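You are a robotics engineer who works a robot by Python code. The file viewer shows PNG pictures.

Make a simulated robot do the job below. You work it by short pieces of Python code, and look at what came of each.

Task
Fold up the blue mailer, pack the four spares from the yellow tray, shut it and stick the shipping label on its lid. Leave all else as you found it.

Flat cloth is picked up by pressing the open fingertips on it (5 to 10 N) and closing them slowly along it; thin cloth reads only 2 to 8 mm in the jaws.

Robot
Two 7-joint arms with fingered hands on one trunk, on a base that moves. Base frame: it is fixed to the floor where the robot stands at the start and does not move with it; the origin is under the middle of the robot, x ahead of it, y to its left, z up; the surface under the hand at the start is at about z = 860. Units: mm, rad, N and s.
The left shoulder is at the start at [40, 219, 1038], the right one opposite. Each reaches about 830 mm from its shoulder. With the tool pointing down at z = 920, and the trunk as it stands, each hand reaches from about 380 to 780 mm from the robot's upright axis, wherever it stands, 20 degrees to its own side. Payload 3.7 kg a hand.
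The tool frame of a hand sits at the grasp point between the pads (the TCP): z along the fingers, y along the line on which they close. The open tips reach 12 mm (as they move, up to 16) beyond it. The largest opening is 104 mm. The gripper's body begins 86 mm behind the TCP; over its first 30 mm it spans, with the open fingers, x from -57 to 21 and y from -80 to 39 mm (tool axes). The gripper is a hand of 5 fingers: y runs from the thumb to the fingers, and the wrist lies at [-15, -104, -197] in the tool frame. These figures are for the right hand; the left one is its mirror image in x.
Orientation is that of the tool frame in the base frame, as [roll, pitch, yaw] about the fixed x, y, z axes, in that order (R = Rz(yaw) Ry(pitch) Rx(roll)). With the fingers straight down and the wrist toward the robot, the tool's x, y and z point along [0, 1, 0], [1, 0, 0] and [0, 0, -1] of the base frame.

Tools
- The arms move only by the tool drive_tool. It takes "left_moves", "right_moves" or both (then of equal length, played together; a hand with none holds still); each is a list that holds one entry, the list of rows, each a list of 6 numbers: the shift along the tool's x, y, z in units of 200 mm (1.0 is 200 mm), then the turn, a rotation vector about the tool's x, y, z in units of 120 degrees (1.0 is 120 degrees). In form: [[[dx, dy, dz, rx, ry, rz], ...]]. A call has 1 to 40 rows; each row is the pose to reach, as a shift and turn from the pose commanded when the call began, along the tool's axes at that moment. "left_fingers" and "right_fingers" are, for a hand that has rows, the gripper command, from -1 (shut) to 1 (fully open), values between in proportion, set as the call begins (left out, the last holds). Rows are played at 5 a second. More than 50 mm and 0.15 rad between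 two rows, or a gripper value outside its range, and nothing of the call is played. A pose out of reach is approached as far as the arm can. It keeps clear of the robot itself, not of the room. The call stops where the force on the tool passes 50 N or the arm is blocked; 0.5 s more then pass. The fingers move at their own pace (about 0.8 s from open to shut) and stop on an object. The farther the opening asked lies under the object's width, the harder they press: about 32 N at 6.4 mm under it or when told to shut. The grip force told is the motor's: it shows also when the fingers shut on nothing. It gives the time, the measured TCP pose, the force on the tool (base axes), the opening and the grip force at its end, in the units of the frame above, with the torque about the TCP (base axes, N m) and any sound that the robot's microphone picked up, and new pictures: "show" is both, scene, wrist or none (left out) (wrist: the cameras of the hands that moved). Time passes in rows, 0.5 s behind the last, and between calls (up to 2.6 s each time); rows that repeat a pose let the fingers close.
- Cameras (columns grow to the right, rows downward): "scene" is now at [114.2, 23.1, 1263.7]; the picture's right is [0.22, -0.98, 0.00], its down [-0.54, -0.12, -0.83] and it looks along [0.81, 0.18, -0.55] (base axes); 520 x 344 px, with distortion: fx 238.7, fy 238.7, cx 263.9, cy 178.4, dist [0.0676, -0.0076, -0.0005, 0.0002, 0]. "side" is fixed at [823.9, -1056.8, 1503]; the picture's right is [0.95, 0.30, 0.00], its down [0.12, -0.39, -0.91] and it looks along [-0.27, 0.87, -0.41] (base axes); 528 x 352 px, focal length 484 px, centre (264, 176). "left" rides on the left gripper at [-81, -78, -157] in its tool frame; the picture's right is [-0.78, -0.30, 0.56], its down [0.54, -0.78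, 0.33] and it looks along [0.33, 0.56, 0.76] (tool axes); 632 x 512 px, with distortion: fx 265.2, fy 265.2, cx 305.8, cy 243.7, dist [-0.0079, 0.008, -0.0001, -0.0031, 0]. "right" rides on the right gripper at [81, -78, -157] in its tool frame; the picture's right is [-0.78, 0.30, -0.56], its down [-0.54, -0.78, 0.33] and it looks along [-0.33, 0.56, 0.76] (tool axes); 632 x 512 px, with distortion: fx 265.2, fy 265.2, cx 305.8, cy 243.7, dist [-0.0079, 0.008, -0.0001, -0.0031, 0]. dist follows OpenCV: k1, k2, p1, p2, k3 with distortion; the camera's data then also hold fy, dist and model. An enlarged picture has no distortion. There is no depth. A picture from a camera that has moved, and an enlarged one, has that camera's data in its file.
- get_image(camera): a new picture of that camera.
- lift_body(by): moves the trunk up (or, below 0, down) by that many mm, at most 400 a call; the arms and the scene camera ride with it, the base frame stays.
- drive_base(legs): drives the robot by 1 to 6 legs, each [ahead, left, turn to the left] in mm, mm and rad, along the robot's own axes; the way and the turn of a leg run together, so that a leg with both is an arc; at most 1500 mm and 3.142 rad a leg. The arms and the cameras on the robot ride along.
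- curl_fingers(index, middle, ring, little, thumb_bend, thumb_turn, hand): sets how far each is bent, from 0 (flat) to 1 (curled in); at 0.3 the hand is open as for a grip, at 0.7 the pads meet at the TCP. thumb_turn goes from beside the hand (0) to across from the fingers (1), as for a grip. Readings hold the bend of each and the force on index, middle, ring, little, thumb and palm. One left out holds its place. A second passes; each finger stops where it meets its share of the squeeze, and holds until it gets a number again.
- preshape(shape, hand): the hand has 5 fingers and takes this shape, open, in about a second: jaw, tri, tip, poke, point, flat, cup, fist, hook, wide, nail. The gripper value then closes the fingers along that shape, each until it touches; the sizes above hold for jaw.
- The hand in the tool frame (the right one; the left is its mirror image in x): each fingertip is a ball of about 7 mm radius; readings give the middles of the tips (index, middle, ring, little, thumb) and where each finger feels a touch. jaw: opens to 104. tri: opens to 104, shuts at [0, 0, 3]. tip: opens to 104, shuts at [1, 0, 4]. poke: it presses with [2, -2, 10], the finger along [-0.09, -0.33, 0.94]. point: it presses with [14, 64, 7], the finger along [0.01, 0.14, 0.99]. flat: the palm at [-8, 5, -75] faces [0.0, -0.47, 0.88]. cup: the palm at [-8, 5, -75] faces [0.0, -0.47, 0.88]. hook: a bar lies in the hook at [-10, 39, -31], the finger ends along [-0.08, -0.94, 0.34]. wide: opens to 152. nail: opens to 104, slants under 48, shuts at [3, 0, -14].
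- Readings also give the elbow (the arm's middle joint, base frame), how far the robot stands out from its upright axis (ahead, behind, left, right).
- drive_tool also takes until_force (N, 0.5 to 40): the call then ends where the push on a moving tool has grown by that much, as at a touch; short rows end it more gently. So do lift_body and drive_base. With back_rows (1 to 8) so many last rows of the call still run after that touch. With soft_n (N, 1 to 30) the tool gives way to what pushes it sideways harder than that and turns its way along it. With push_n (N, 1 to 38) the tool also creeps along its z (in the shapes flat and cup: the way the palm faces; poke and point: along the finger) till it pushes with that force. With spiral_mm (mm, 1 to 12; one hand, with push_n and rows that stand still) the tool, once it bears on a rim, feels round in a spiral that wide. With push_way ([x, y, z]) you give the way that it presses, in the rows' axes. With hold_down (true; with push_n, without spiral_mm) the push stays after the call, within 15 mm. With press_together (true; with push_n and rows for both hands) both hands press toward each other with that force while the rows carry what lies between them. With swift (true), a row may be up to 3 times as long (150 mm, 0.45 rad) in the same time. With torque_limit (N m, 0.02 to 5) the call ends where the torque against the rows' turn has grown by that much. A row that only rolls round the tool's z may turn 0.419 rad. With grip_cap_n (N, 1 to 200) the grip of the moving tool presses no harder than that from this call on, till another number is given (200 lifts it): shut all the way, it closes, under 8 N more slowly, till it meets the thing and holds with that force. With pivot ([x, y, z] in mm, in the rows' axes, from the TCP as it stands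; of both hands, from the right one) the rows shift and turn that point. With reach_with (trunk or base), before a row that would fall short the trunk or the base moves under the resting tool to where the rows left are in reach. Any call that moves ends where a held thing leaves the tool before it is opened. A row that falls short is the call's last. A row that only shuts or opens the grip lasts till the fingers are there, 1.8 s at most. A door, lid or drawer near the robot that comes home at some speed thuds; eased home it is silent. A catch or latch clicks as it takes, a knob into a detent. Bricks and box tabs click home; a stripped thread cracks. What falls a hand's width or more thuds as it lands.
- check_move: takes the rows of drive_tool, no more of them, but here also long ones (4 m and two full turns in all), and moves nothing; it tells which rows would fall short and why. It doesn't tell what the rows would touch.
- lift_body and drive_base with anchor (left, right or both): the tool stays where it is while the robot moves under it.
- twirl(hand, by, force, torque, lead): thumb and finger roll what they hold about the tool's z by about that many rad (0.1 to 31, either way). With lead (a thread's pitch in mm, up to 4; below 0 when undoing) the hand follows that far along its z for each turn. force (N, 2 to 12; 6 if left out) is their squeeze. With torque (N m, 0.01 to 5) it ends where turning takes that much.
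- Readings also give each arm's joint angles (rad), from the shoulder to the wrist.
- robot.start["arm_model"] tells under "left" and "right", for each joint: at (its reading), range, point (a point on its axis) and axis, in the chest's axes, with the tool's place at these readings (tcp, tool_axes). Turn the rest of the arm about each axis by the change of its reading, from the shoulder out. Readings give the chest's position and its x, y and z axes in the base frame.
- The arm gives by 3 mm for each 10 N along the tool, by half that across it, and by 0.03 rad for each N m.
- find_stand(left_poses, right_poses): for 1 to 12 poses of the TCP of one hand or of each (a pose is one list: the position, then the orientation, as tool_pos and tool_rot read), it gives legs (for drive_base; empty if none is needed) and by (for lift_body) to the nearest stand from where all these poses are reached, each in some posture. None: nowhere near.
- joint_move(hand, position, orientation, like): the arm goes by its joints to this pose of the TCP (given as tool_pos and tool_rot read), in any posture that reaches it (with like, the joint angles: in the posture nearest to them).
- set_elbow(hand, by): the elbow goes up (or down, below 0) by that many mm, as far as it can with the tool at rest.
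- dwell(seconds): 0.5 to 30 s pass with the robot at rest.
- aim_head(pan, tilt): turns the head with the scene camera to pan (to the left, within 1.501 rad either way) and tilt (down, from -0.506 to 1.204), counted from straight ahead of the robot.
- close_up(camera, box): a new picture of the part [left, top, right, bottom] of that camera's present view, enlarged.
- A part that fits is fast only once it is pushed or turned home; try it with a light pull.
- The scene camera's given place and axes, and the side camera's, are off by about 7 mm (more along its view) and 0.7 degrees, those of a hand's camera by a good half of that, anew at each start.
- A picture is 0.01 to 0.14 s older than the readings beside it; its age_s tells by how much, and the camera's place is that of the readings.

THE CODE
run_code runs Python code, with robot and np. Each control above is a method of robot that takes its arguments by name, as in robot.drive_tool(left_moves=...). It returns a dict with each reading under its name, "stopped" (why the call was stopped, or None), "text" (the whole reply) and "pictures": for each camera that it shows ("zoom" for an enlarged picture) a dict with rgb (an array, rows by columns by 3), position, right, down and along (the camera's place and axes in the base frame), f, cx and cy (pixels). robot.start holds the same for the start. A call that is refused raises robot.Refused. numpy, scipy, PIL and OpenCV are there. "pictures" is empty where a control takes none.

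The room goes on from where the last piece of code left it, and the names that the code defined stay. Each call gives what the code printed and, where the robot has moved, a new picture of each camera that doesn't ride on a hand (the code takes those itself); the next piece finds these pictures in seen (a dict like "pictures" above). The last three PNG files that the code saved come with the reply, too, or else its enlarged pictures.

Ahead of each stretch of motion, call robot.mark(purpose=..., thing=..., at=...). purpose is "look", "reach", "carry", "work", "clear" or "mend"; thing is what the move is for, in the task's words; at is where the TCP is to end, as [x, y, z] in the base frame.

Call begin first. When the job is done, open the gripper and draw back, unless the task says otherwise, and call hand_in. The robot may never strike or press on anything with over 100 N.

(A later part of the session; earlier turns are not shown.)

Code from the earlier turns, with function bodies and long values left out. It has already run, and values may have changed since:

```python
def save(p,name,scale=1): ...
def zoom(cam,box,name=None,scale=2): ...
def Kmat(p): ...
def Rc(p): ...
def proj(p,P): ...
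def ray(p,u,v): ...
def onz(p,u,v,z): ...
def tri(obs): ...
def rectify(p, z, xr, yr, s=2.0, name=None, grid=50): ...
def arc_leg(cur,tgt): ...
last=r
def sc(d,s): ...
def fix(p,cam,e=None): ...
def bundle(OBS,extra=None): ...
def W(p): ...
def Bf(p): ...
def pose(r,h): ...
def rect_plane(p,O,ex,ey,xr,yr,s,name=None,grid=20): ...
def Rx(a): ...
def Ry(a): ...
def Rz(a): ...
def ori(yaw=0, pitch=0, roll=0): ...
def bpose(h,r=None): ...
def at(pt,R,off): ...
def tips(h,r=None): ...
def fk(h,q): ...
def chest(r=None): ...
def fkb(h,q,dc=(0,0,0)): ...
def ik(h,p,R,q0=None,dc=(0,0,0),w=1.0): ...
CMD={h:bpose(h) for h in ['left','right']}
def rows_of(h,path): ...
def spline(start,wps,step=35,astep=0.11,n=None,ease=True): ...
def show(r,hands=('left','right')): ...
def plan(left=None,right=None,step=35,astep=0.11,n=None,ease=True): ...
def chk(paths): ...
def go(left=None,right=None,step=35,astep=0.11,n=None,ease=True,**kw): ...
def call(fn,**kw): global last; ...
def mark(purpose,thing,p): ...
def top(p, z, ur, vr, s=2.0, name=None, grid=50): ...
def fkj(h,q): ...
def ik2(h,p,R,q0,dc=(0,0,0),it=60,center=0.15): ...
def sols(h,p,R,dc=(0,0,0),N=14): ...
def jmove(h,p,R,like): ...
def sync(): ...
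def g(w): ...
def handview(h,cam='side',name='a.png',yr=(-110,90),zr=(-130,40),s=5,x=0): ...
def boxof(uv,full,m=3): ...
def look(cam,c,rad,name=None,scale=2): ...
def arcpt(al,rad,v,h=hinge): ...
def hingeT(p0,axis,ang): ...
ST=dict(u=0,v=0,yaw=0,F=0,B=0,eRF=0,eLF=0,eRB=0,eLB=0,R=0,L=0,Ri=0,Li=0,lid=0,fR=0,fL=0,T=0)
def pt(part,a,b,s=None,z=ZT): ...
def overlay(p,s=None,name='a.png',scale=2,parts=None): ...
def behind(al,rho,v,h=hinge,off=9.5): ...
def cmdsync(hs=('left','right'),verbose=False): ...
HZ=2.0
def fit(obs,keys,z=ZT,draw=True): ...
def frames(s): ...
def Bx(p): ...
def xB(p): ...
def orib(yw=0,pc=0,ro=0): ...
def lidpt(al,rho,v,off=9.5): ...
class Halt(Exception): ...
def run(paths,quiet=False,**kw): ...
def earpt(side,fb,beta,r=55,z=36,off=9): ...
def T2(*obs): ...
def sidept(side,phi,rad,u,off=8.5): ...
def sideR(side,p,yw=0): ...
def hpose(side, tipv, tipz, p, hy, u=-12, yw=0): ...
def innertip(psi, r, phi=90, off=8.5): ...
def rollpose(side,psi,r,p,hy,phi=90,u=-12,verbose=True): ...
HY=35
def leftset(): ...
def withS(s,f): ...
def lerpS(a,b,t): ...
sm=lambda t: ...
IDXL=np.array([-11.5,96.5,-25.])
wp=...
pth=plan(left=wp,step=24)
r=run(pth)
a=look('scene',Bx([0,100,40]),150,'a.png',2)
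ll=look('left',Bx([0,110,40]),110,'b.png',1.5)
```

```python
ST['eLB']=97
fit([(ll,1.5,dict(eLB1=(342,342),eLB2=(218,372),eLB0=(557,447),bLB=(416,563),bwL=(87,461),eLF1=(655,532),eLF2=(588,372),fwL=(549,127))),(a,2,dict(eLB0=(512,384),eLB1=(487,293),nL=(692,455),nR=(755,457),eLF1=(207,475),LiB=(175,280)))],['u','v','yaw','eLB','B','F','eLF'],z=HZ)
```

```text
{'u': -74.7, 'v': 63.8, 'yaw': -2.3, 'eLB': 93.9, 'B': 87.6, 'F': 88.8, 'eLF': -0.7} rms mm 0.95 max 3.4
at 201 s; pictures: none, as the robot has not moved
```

```python
wp=[at(earpt('L','F',b,r_,z),orib(-yw,pc),IDXL) for b,r_,z,yw,pc in [(20,59,20,76,-14),(45,58,21,82,-14),(70,56,21,88,-14),(95,55,21,92,-14),(118,53,21,94,-14),(137,52,21,94,-14)]]
pth=plan(left=wp,step=20); chk(pth)
mark('work','left front ear of the blue mailer',pth['left'][-1][0])
r=run(pth); print(r['left_fingertips'][0],xB(tips('left')[0]))
a=look('scene',Bx([0,100,40]),130,'a.png',2)
ll=look('left',Bx([-30,90,40]),100,'b.png',1.5)
```

```text
every row is in reach
left fingertips at the last pose, as now bent (base frame): [[202.0, 720.0, 879.0], [199.0, 823.0, 925.0], [214.0, 826.0, 934.0], [222.0, 829.0, 929.0], [182.0, 793.0, 887.0]]
t 204.0 stopped: None
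left tcp [-83.7 246.2  20. ] F [1.8 0.3 0.8] w 63.5 ff [1.9, 0.0, 0.0, 0.0, 0.0, 0.1] idx [-110.2  147.5   21.6] thb [-101.7  225.3   28.2]
  > left_touch: [[-19.8, 105.1, -25.6], -, -, -, -]
  > right_still pressing with: 22
  > right_touch: [-, [-9.4, 31.2, 12.1], -, -, [4.1, -37.7, 12.0]]
  > left joints allow a turn about the tool's z of: [2.269, -3.491]
[-15.3, 97.6, -25.9] [-38.8  82.2  21.6]
at 204 s; pictures: scene, side, a.png, b.png
```

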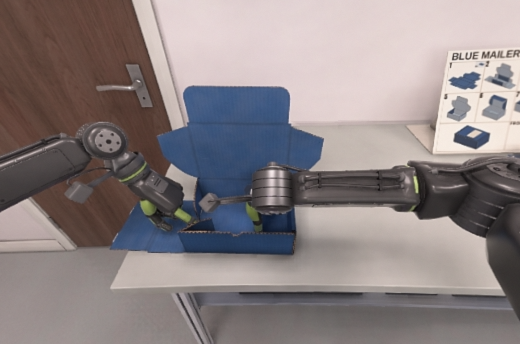

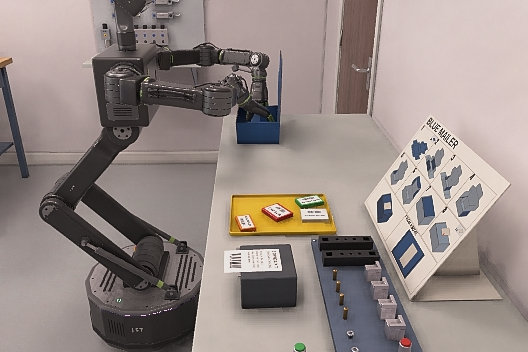

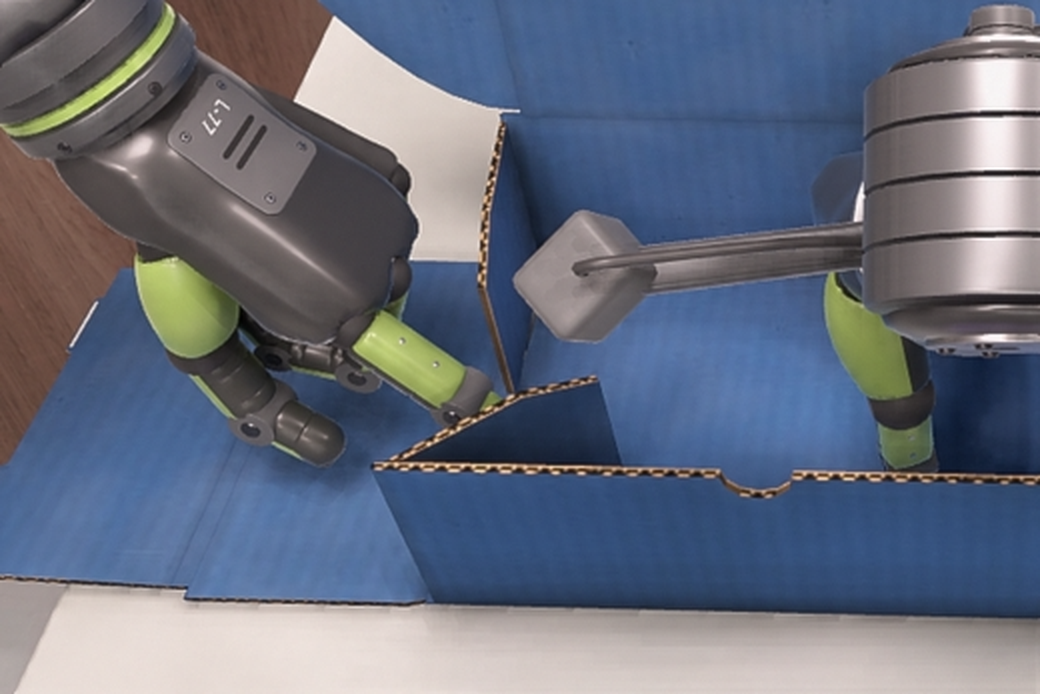

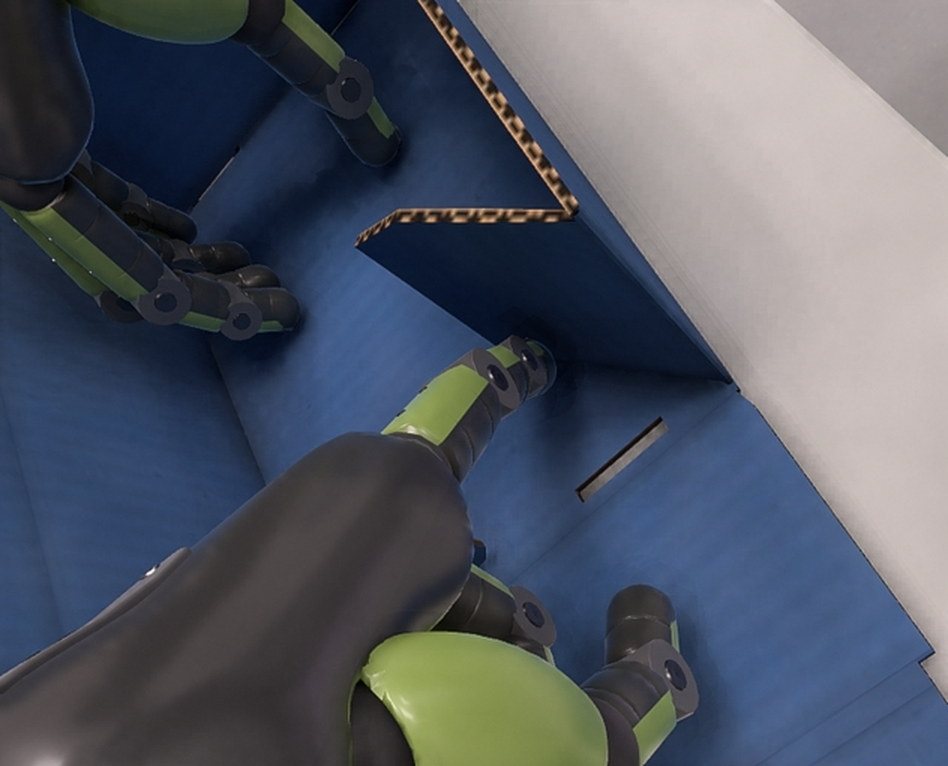

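```python
ST['eLF']=134
fit([(ll,1.5,dict(eLF1=(357,243),eLF2=(397,214),fwL=(577,211),sLF=(622,460),LoF=(934,652))),(a,2,dict(eLF1=(597,379),eLF2=(509,399),fwL=(374,467),nL=(720,474),nR=(793,475),eLB1=(481,285),LoF=(186,598)))],['u','v','yaw','eLF','B','F','eLB'],z=HZ)
wp=[at(Bx([-24,100,21]),orib(-94,-14),IDXL),at(Bx([-20,135,23]),orib(-92,-14),IDXL),at(Bx([-16,200,30]),orib(-90,-12),IDXL),at(Bx([-10,275,32]),orib(-88,-4),IDXL),at(Bx([-6,308,16]),orib(-86,4),IDXL),at(Bx([-5,308,-8]),orib(-85,9),IDXL),at(Bx([-5,288,-13]),orib(-85,11),IDXL),at(Bx([-5,268,-10]),orib(-85,12),IDXL)]
pth=plan(left=wp,step=26); chk(pth); print(len(pth['left']))
print([ (p+R@IDXL).round(0).tolist() for p,R in pth['left'][-6:]])
```

```text
{'u': -72.8, 'v': 65.0, 'yaw': -1.3, 'eLF': 139.7, 'B': 88.3, 'F': 87.0, 'eLB': 94.8} rms mm 1.19 max 5.7
every row is in reach
left fingertips at the last pose, as now bent (base frame): [[171.0, 904.0, 850.0], [149.0, 1016.0, 845.0], [161.0, 1026.0, 853.0], [170.0, 1028.0, 848.0], [142.0, 971.0, 822.0]]
14
[[-75.0, 354.0, 30.0], [-72.0, 372.0, 18.0], [-71.0, 374.0, -0.0], [-71.0, 369.0, -11.0], [-71.0, 350.0, -13.0], [-72.0, 333.0, -10.0]]
at 204 s; pictures: scene, side
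```

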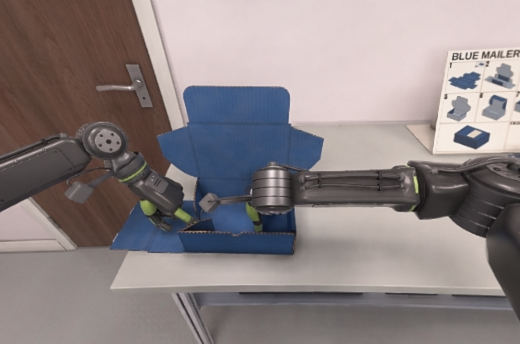

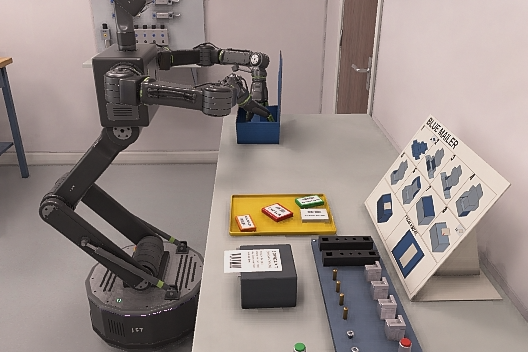

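```python
ST.update(u=-74.2,v=64.2,yaw=-1.8)
wp=[at(Bx([-24,100,21]),orib(-94,-14),IDXL),at(Bx([-20,135,23]),orib(-92,-14),IDXL),at(Bx([-16,200,30]),orib(-90,-12),IDXL),at(Bx([-10,275,32]),orib(-88,-4),IDXL),at(Bx([-6,308,16]),orib(-86,4),IDXL),at(Bx([-5,308,-8]),orib(-85,10),IDXL),at(Bx([-5,288,-14]),orib(-85,13),IDXL),at(Bx([-5,267,-10]),orib(-85,15),IDXL)]
pth=plan(left=wp,step=26); chk(pth)
mark('reach','left side wall of the blue mailer',pth['left'][-1][0])
r=run(pth); print(r['left_fingertips'][0],xB(tips('left')[0]),last['left_joint angles'])
a=look('scene',Bx([0,150,40]),170,'a.png',2)
ll=look('left',Bx([0,130,40]),130,'b.png',1.5)
```

```text
every row is in reach
left fingertips at the last pose, as now bent (base frame): [[172.0, 903.0, 850.0], [152.0, 1015.0, 840.0], [164.0, 1024.0, 847.0], [173.0, 1027.0, 842.0], [145.0, 969.0, 818.0]]
t 207.3 stopped: None
left tcp [-63.1 418.1 -60.1] F [ 1.1  0.4 -0.6] w 62.0 ff [0.0, 0.1, 0.0, 0.0, 0.0, 0.0] idx [-70.8 331.4 -11.4] thb [-77.8 401.5 -41.9]
  > right_still pressing with: 22
  > right_touch: [-, [-10.7, 31.2, 11.7], -, -, [4.0, -36.8, 11.6]]
  > left joints allow a turn about the tool's z of: [0.175, -1.222]
[-11.7, 95.9, -24.9] [ -5.  267.2 -11.4] [1.133, 0.923, -1.25, 0.646, 2.309, -1.618, -1.904]
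at 207 s; pictures: scene, side, a.png, b.png
```

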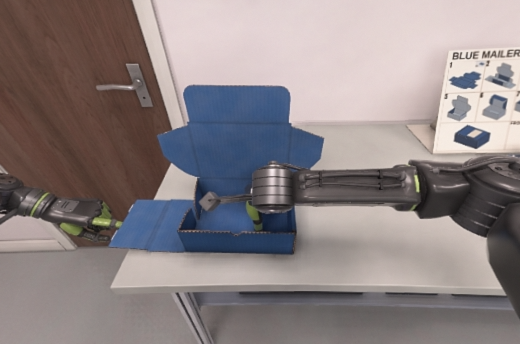

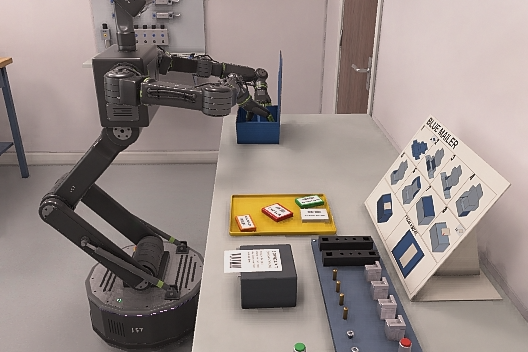

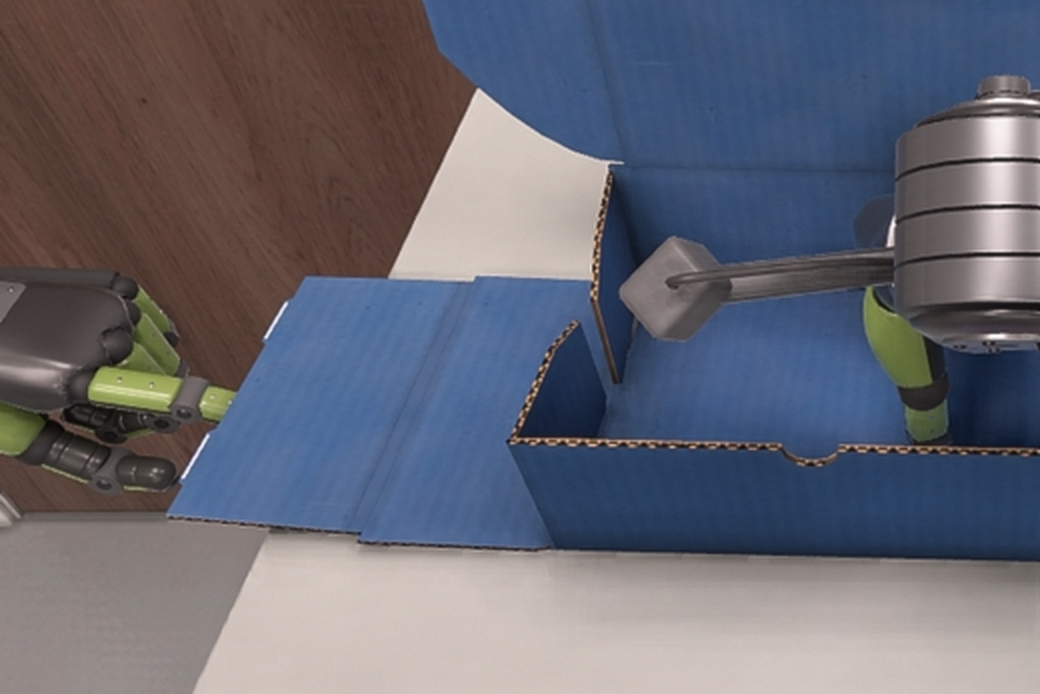

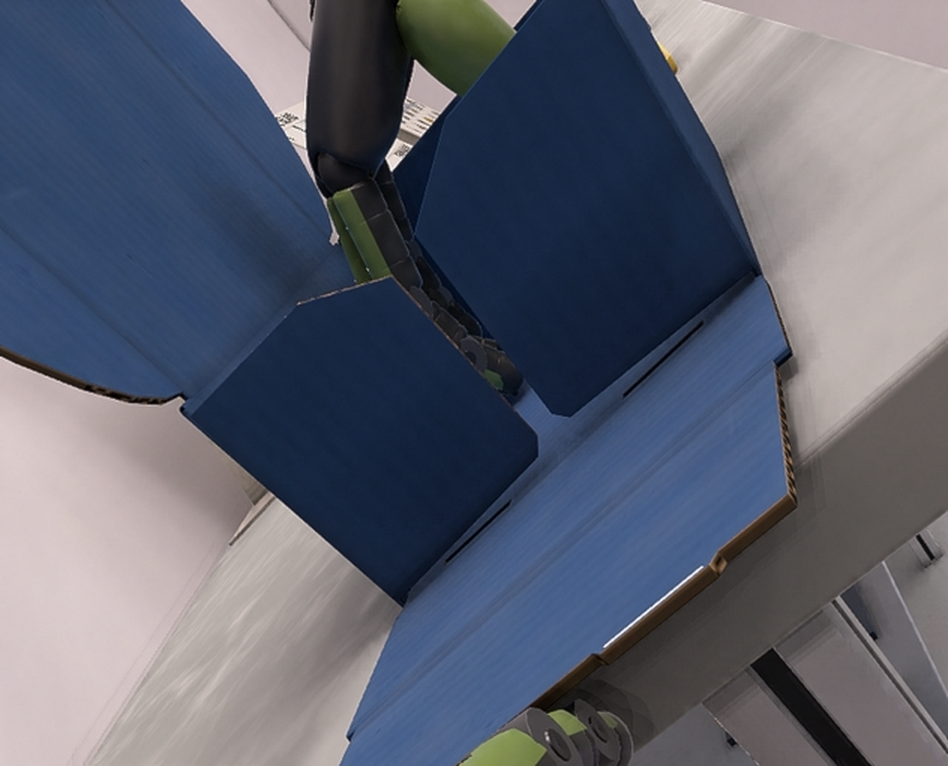

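```python
ST.update(eLF=94,eLB=95)
wp=[at(sidept('L',a_,rad,u),orib(-yw,pc),IDXL) for a_,rad,u,yw,pc in [(6,149,-6,86,16),(22,146,-10,88,19),(42,144,-15,90,23),(62,142,-20,90,26),(80,140,-22,90,28)]]
pth=plan(left=wp,step=28); chk(pth); print(len(pth['left']),xB(wp[-1][0]))
mark('work','left side wall of the blue mailer',pth['left'][-1][0])
r=run(pth); print(xB(tips('left')[0]))
tg=(Bx([-12,186,96]),sideR('L',33))
try: r=go(left=[tg],n=7,left_fingers=g(56),grip_cap_n=200)
except Halt: print('halt')
print(last['left_bend'],[xB(t).round(1) for t in tips('left')])
a=look('scene',Bx([0,130,70]),170,'a.png',2)
ll=fix(robot.get_image(camera='left')['pictures']['left'],'left'); save(ll,'b.png',1.5)
```

```text
every row is in reach
left fingertips at the last pose, as now bent (base frame): [[193.0, 788.0, 997.0], [181.0, 895.0, 963.0], [194.0, 905.0, 969.0], [203.0, 905.0, 965.0], [172.0, 846.0, 951.0]]
9 [-10.5 223.1  71. ]
t 209.6 stopped: None
left tcp [-77.5 289.8  70.6] F [-0.   0.2  0.2] w 60.6 ff [0.7, 0.0, 0.0, 0.0, 0.0, 0.1] idx [-92.6 217.8 136.3] thb [-93.5 279.   91.9]
  > left_touch: [[-9.0, 103.1, -22.3], -, -, -, -]
  > right_still pressing with: 22
  > right_touch: [-, [-9.2, 30.9, 12.5], -, -, [3.5, -36.8, 11.3]]
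  > left joints allow a turn about the tool's z of: [1.571, -4.538]
[-23.2 152.9 136.3]
t 211.5 stopped: None
left tcp [-81.2 252.1  95.9] F [-0.4  0.6 -0.3] w 56.7 ff [0.0, 0.8, 0.0, 0.0, 0.1, 0.0] idx [-88.6 221.  111.3] thb [-80.1 280.2  73.4]
  > left_touch: [-, [11.2, 54.7, -4.0], -, -, -]
  > right_still pressing with: 22
  > right_touch: [-, [-9.9, 31.4, 12.8], -, -, [4.5, -36.8, 11.3]]
  > left joints allow a turn about the tool's z of: [1.571, -4.189]
[0.49, 0.48, 0.49, 0.48, 0.48, 1.0] [array([-19.4, 156.3, 111.3]), array([ -1.6, 155.8, 111.8]), array([ 13.7, 157.5, 114.1]), array([ 29.4, 161.9, 127.1]), array([-12.6, 215.7,  73.4])]
at 212 s; pictures: scene, side, a.png, b.png
```

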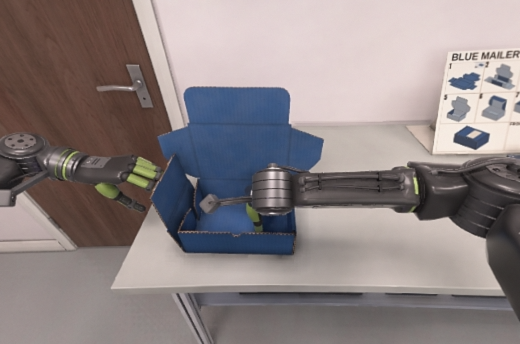

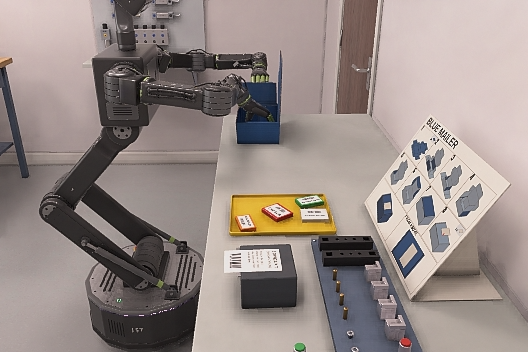

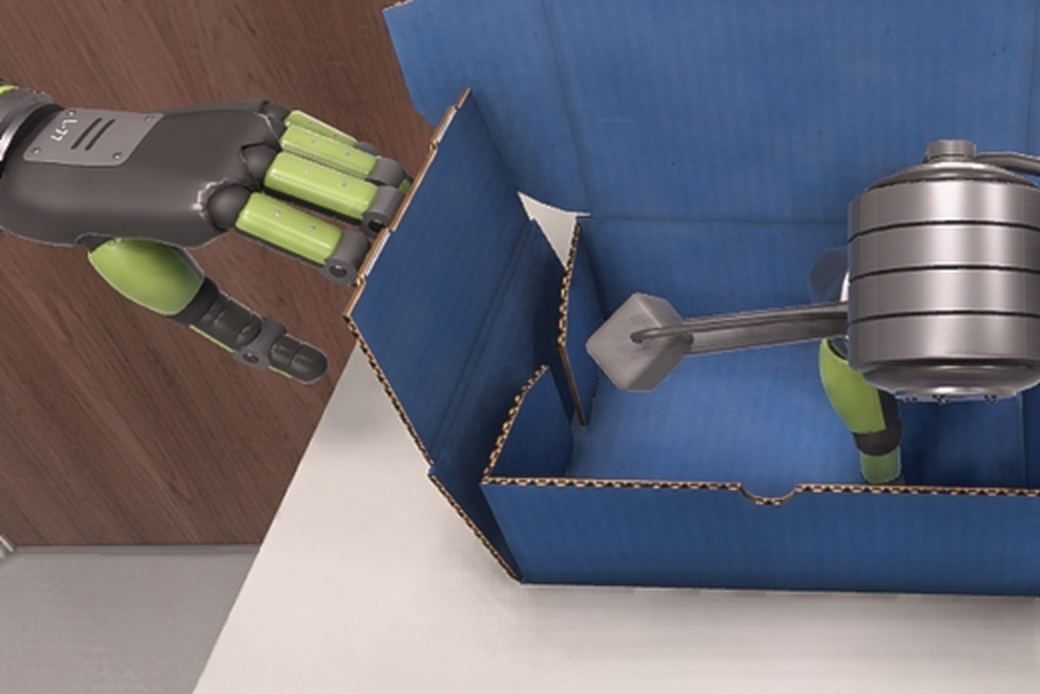

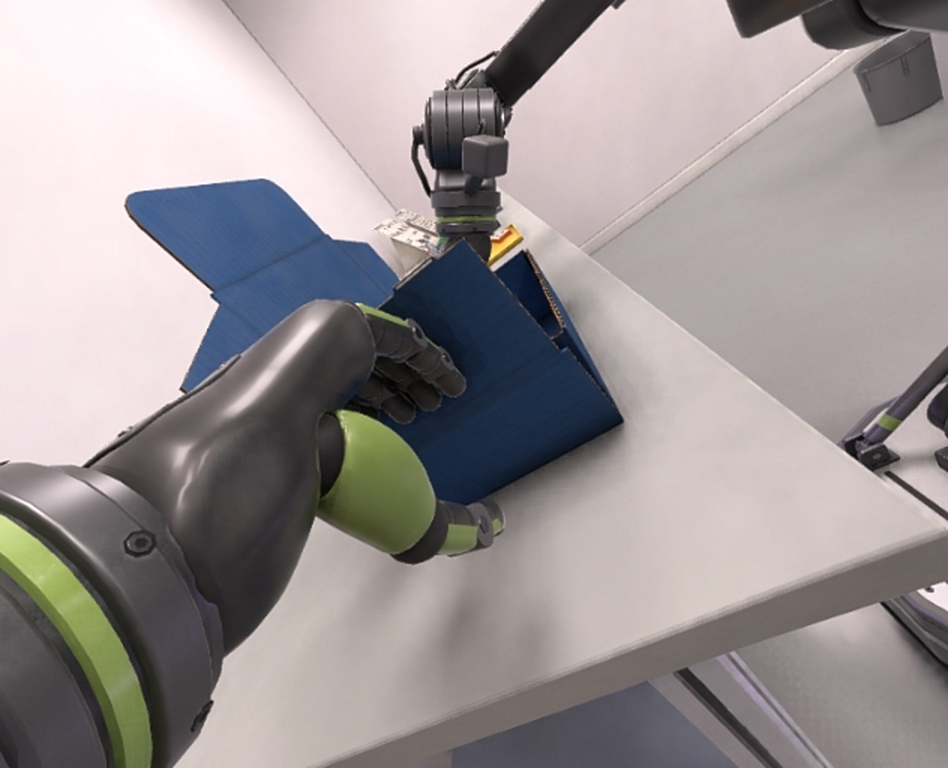

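```python
ST.update(L=76,Li=4)
fit([(a,2,dict(LiF=(347,316),LiB=(470,90),LoF=(430,474),bLF=(521,582),fwL=(483,483),nL=(741,486),nR=(797,487),eLF1=(546,368),eLB1=(561,342))),(ll,1.5,dict(LiF=(463,239),bLF=(622,421),LoF=(569,347),fwR=(526,251)))],['u','v','yaw','L','Li','F','eLF','eLB'],z=HZ)
w1=[rollpose('L',5,57,39,HY,phi=90),rollpose('L',30,55,44,HY),rollpose('L',55,51,43,HY),rollpose('L',75,49,35,HY)]
w2=[rollpose('L',95,49,24,HY),rollpose('L',115,55,11,HY),rollpose('L',133,66,0,HY)]
chk(plan(left=w1+w2,step=20,astep=.09))
```

```text
{'u': -73.9, 'v': 64.2, 'yaw': -1.7, 'L': 73.4, 'Li': 13.2, 'F': 88.1, 'eLF': 91.5, 'eLB': 94.1} rms mm 1.36 max 4.6
90 5 tip [120.2 148. ] thumb [-12.  176.3 104.5] tcp [-12.  149.6 128.7] wrist [-60. 418. 216.]
90 30 tip [ 95.  142.1] thumb [-12.  147.2  93.9] tcp [-12.  122.7 120.3] wrist [-61. 398. 190.]
90 55 tip [ 76.9 125.9] thumb [-12.  129.8  78.6] tcp [-12.  104.9 104.6] wrist [-62. 379. 178.]
90 75 tip [ 67.6 109.9] thumb [-12.  126.6  70.5] tcp [-12.   98.3  92.7] wrist [-62. 360. 194.]
90 95 tip [62.3 92.4] thumb [-12.  127.8  64.9] tcp [-12.   95.7  81.4] wrist [-63. 335. 219.]
90 115 tip [57.7 71.7] thumb [-12.  127.6  59.6] tcp [-12.   92.7  68.5] wrist [-64. 296. 242.]
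90 133 tip [56.5 47.5] thumb [-12.  127.5  49. ] tcp [-12.   91.5  51. ] wrist [-65. 260. 248.]
every row is in reach
left fingertips at the last pose, as now bent (base frame): [[226.0, 700.0, 905.0], [242.0, 705.0, 905.0], [257.0, 710.0, 909.0], [273.0, 712.0, 922.0], [210.0, 769.0, 906.0]]
at 212 s; pictures: scene, side
```

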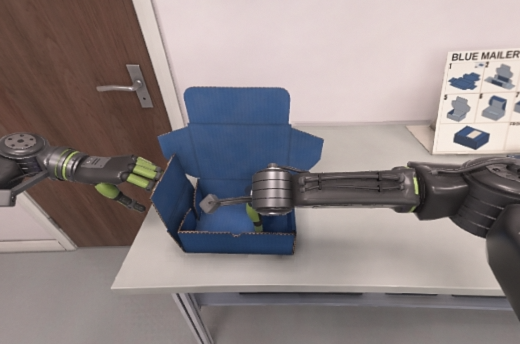

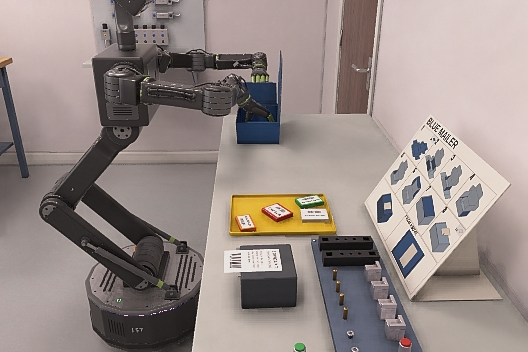

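```python
pth=plan(left=w1+w2,step=17,astep=.085); print(len(pth['left']))
mark('work','blue mailer: left side wall',w2[-1][0])
try: r=run(pth)
except Halt: print('halt')
print([xB(t).round(1) for t in tips('left')], last['left_joint angles'])
c=Bx([0,80,50])
a=look('scene',c,150,'a.png',2)
rr=look('right',Bx([0,90,30]),110,'b.png',1.5)
ll=look('left',Bx([-20,110,50]),110,'c.png',1.5)
```

```text
16
t 215.2 stopped: None
left tcp [-85.  155.4  51.8] F [ 0.1 -0.6  1.9] w 56.7 ff [1.0, 1.2, 0.0, 0.1, 0.0, 0.0] idx [-92.4 120.9  47.9] thb [-83.8 191.2  48. ]
  > left_touch: [[-6.3, 31.2, 9.2], [11.9, 34.2, 11.2], -, -, -]
  > right_still pressing with: 22
  > right_touch: [[10.6, 34.5, 11.6], [-10.2, 31.1, 12.2], -, -, [4.3, -35.6, 11.9]]
  > left joints allow a turn about the tool's z of: [2.269, -3.491]
[array([-20.2,  56.2,  47.9]), array([-2.4, 55.4, 48.1]), array([12.9, 55.6, 51. ]), array([28.5, 52.4, 64.3]), array([-13.6, 126.6,  48. ])] [1.295, 0.824, -1.199, 1.632, 1.876, -1.306, -0.867]
at 215 s; pictures: scene, side, a.png, b.png, c.png
```

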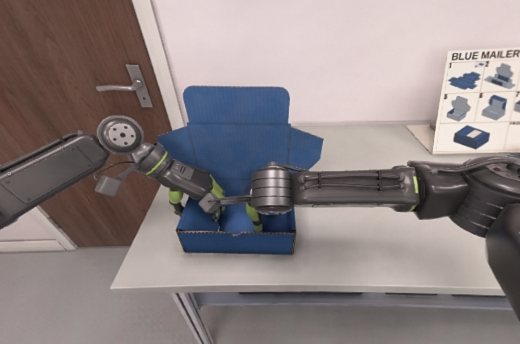

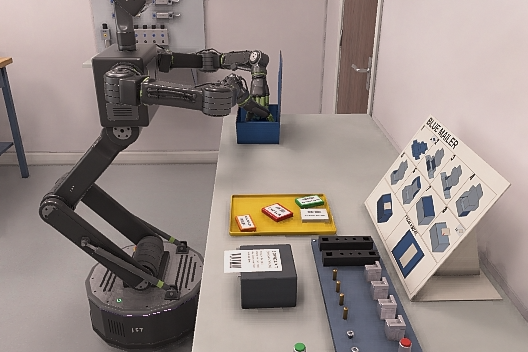

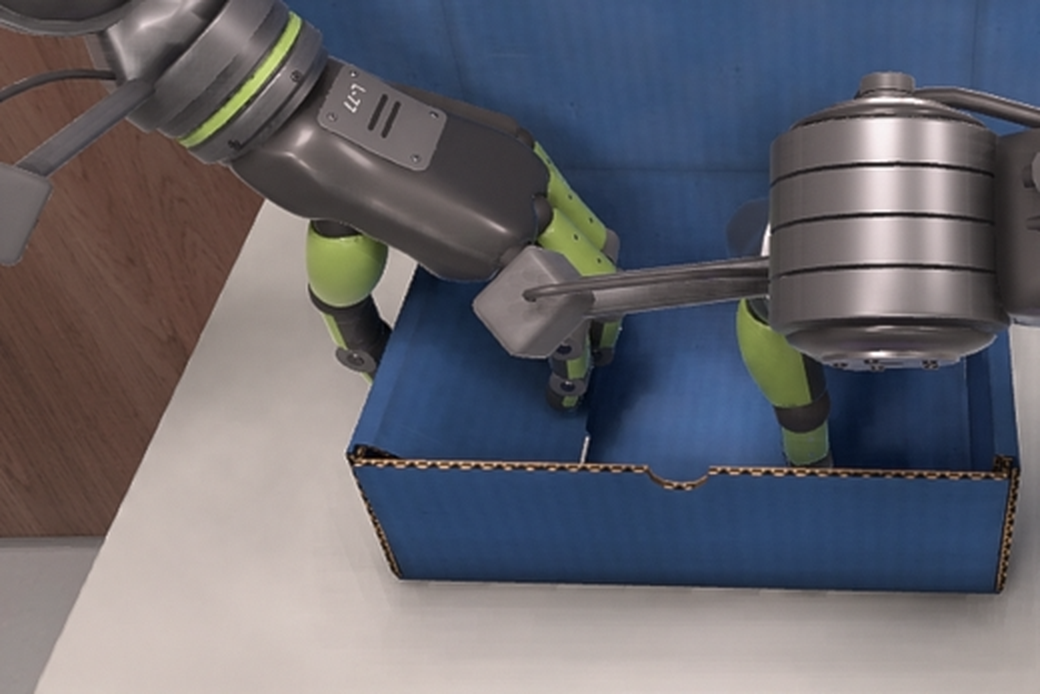

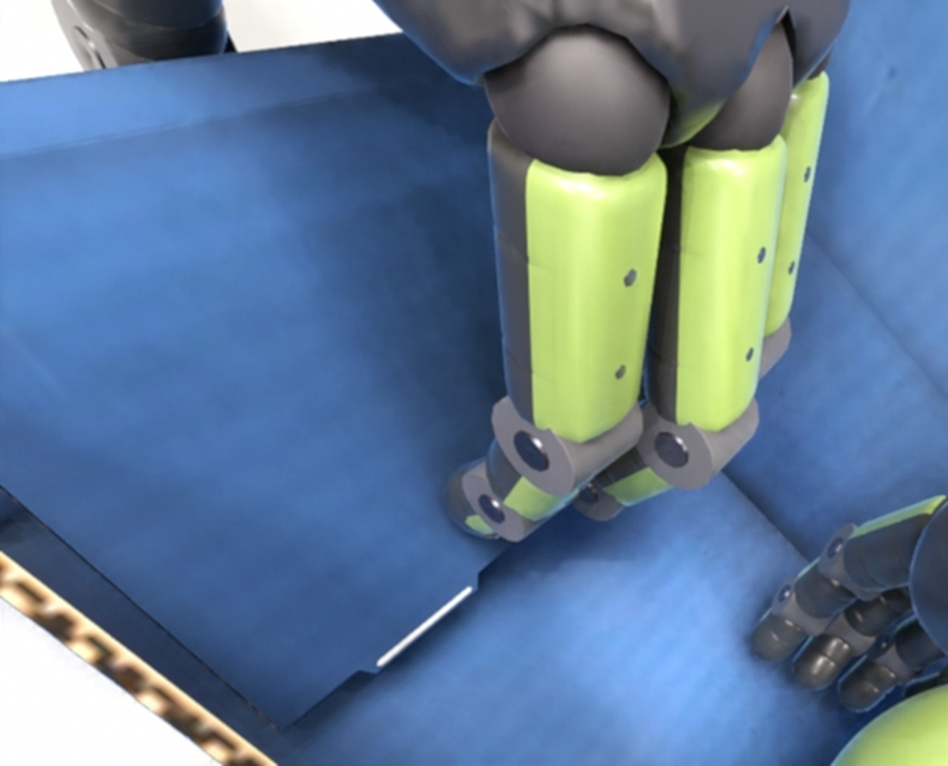

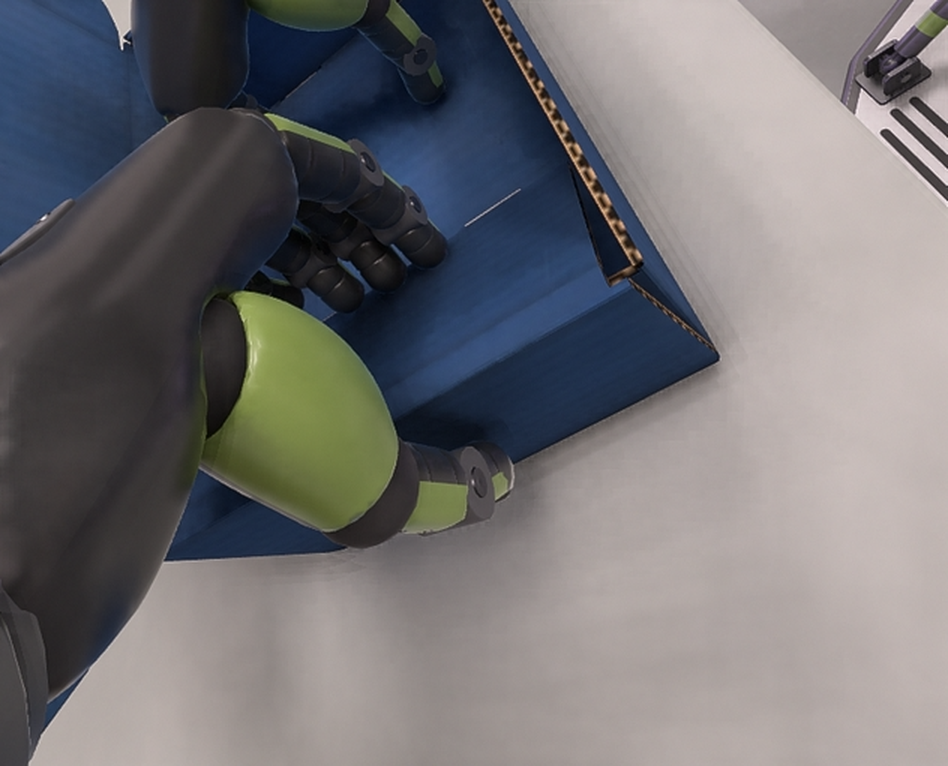

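```python
def tryrun(paths,**kw):
    try: return run(paths,**kw)
    except Halt as e:
        print('HALT',e)
        for h in paths: CMD[h]=bpose(h)
        return None
RL=sideR('L',0); p0=CMD['left'][0]; tg=Bx([-12,106.5,35])
mark('work','blue mailer: left side wall tabs',Bx([-12,113,34]))
r=tryrun({'left':[(p0+(tg-p0)*f,RL) for f in (0.5,1)]},left_fingers=g(24))
print([xB(t).round(1) for t in tips('left')])
if r:
    p0=CMD['left'][0]; tg=Bx([-12,112,35.5])
    r=tryrun({'left':[(p0+(tg-p0)*f,sideR('L',3*f)) for f in (0.5,1,1,1)]},left_fingers=-1)
    print([xB(t).round(1) for t in tips('left')])
rr=look('right',Bx([-30,105,10]),50,'b.png',1.5)
ll=look('left',Bx([-20,110,50]),110,'c.png',1.5)
```

```text
t 216.5 stopped: stopped in row 2 (left hand): the held thing left the tool; the commanded pose is now the measured one
left tcp [-84.7 170.1  35.4] F [ 0.2 -2.5 -1.2] w 40.9 ff [1.3, 0.7, 0.0, 0.1, 0.0, 0.0] idx [-91.3 141.2  31.8] thb [-85.6 190.4  33. ]
  > left_touch: [[-5.9, 24.2, 6.3], [11.0, 24.9, 5.8], -, -, -]
  > right_still pressing with: 22
  > right_touch: [[10.1, 33.5, 12.4], [-10.3, 30.2, 11.5], -, -, [4.0, -36.8, 11.8]]
  > left joints allow a turn about the tool's z of: [2.269, -3.491]
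  > stopped in row 2 (left hand): the held thing left the tool; the commanded pose is now the measured one
HALT stopped in row 2 (left hand): the held thing left the tool; the commanded pose is now the measured one
[array([-19.7,  76.4,  31.8]), array([-3.7, 76.8, 32.5]), array([12.3, 77.7, 34.9]), array([28.2, 78.2, 47.5]), array([-15.4, 125.8,  33. ])]
at 217 s; pictures: scene, side, b.png, c.png
```

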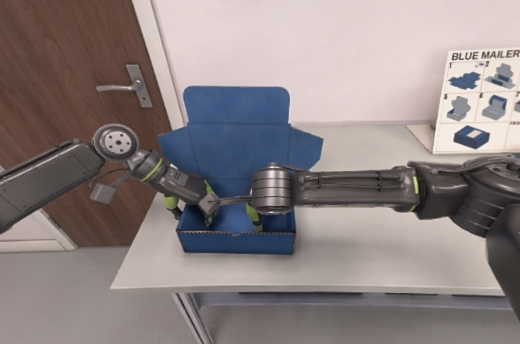

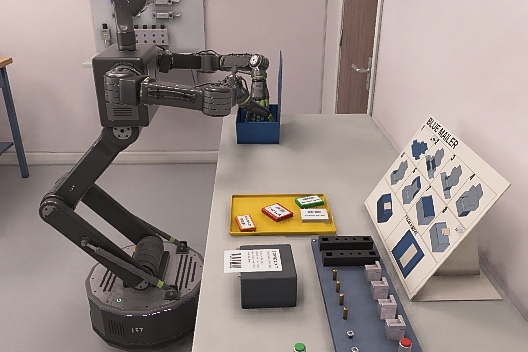

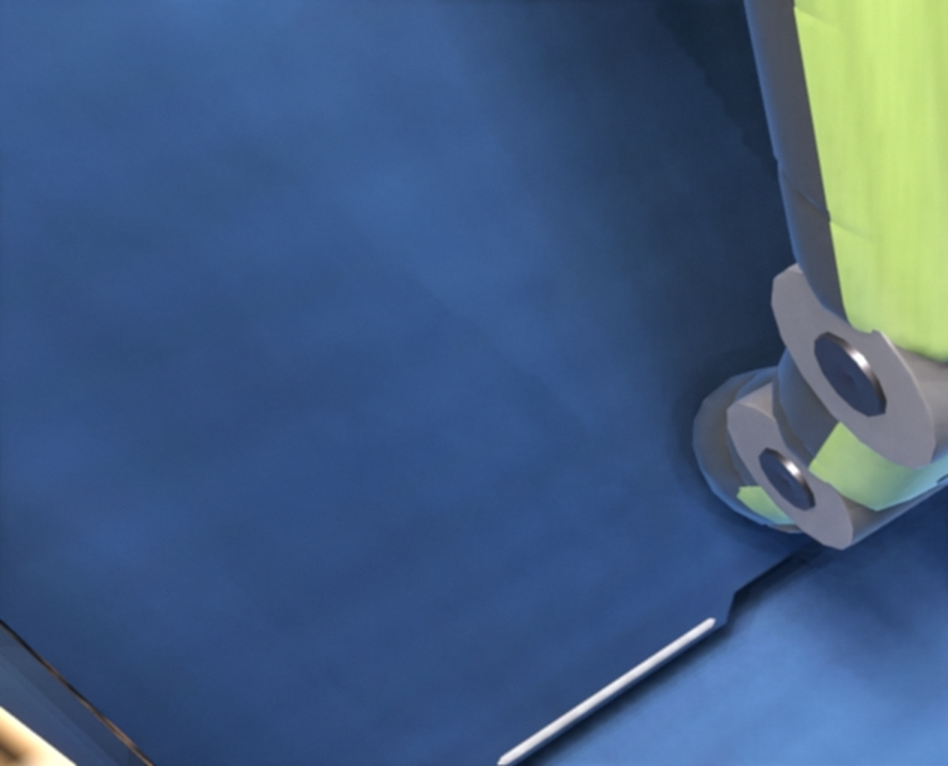

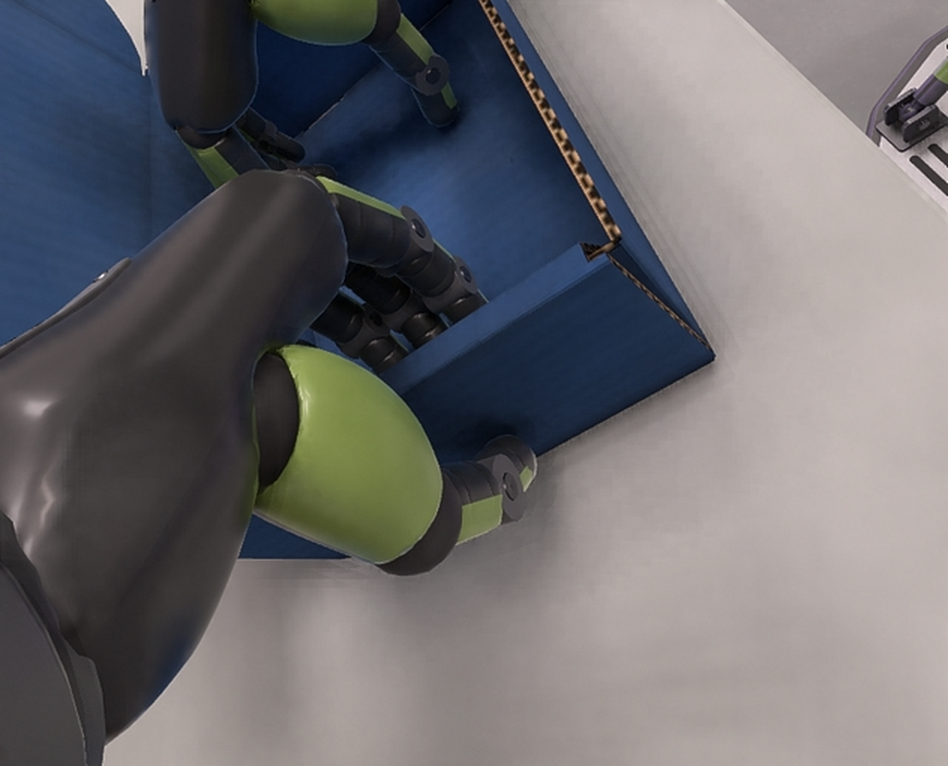

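```python
p0=CMD['left'][0]; tg=Bx([-12,111.5,35.8])
path=[(p0+(tg-p0)*f,sideR('L',3*f)) for f in (0.4,0.8,1,1,1)]+[(tg+(Bx([-12,112,33])-tg)*f,sideR('L',3-8*f)) for f in (0.35,0.7,1)]
r=tryrun({'left':path},left_fingers=-1)
print([xB(t).round(1) for t in tips('left')])
rr=look('right',Bx([-30,105,10]),50,'b.png',1.5)
ll=look('left',Bx([-20,110,50]),110,'c.png',1.5)
```

```text
t 217.8 stopped: stopped in row 4 (left hand): the held thing left the tool; the commanded pose is now the measured one
left tcp [-82.4 175.3  35.5] F [-0.  -1.8 -0.4] w 29.1 ff [3.2, 2.2, 0.0, 0.0, 4.2, 0.1] idx [-89.2 151.9  32.9] thb [-83.  188.8  32.7]
  > left_touch: [[-5.5, 16.7, 5.6], [10.9, 18.3, 4.7], -, -, [-1.1, -8.4, 1.4]]
  > right_still pressing with: 22
  > right_touch: [[10.0, 33.8, 11.7], [-10.1, 31.1, 12.0], -, -, [4.2, -37.0, 10.4]]
  > left joints allow a turn about the tool's z of: [2.269, -3.491]
  > stopped in row 4 (left hand): the held thing left the tool; the commanded pose is now the measured one
HALT stopped in row 4 (left hand): the held thing left the tool; the commanded pose is now the measured one
[array([-17.8,  87.2,  32.9]), array([-0.5, 87.4, 31.9]), array([15.1, 87. , 36.8]), array([31.3, 90.4, 49.2]), array([-12.7, 124.3,  32.7])]
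at 218 s; pictures: scene, side, b.png, c.png
```

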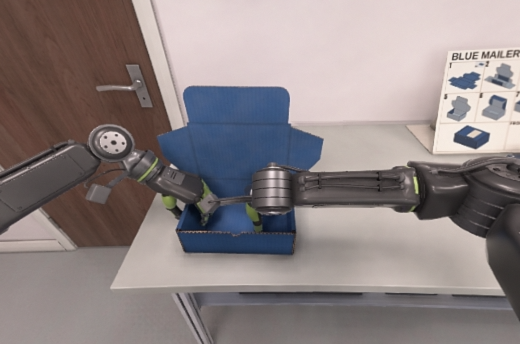

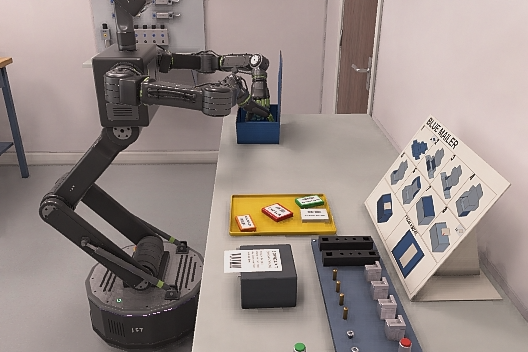

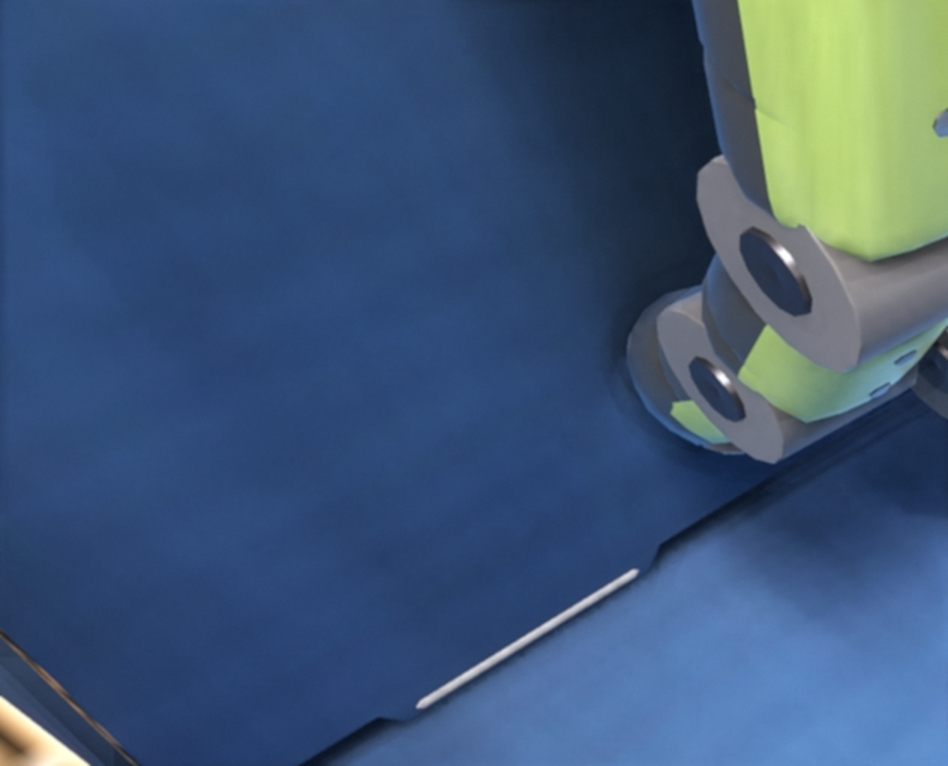

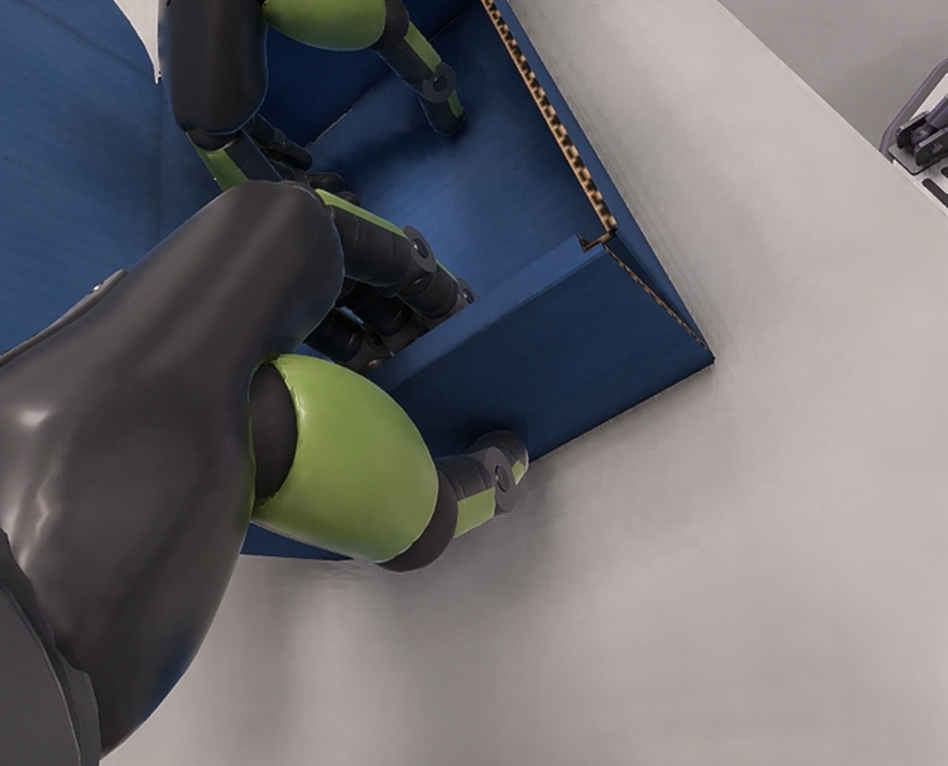

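```python
p0=CMD['left'][0]; tg=Bx([-12,112.5,37])
path=[(p0+(tg-p0)*f,sideR('L',3+2*f)) for f in (0.5,1,1,1)]
r=tryrun({'left':path},left_fingers=-1)
print([xB(t).round(1) for t in tips('left')],last['left_gripper_force'])
rr=look('right',Bx([-30,105,10]),50,'b.png',1.5)
```

```text
t 219.1 stopped: None
left tcp [-82.3 176.6  36.7] F [ 0.4 -1.9 -1.9] w 24.5 ff [8.5, 5.3, 1.5, 0.5, 14.0, 0.0] idx [-88.7 154.7  35.4] thb [-82.8 188.1  34.5]
  > left_mean force: [0.43, -2.28, -1.63]
  > left_touch: [[-6.1, 17.6, 5.2], [11.3, 17.4, 5.6], [26.9, 15.9, 0.5], [42.4, 13.7, -10.6], [-0.8, -6.7, 2.5]]
  > right_mean force: [-0.85, -0.38, 22.02]
  > right_still pressing with: 22
  > right_touch: [-, [-9.6, 31.2, 11.7], -, -, [3.5, -37.4, 12.0]]
  > left joints allow a turn about the tool's z of: [2.269, -3.491]
[array([-17.5,  90.1,  35.4]), array([-0.6, 89.9, 35. ]), array([15.3, 89.8, 38.3]), array([29.8, 94. , 50.6]), array([-12.6, 123.6,  34.5])] 22.4
at 219 s; pictures: scene, side, b.png
```

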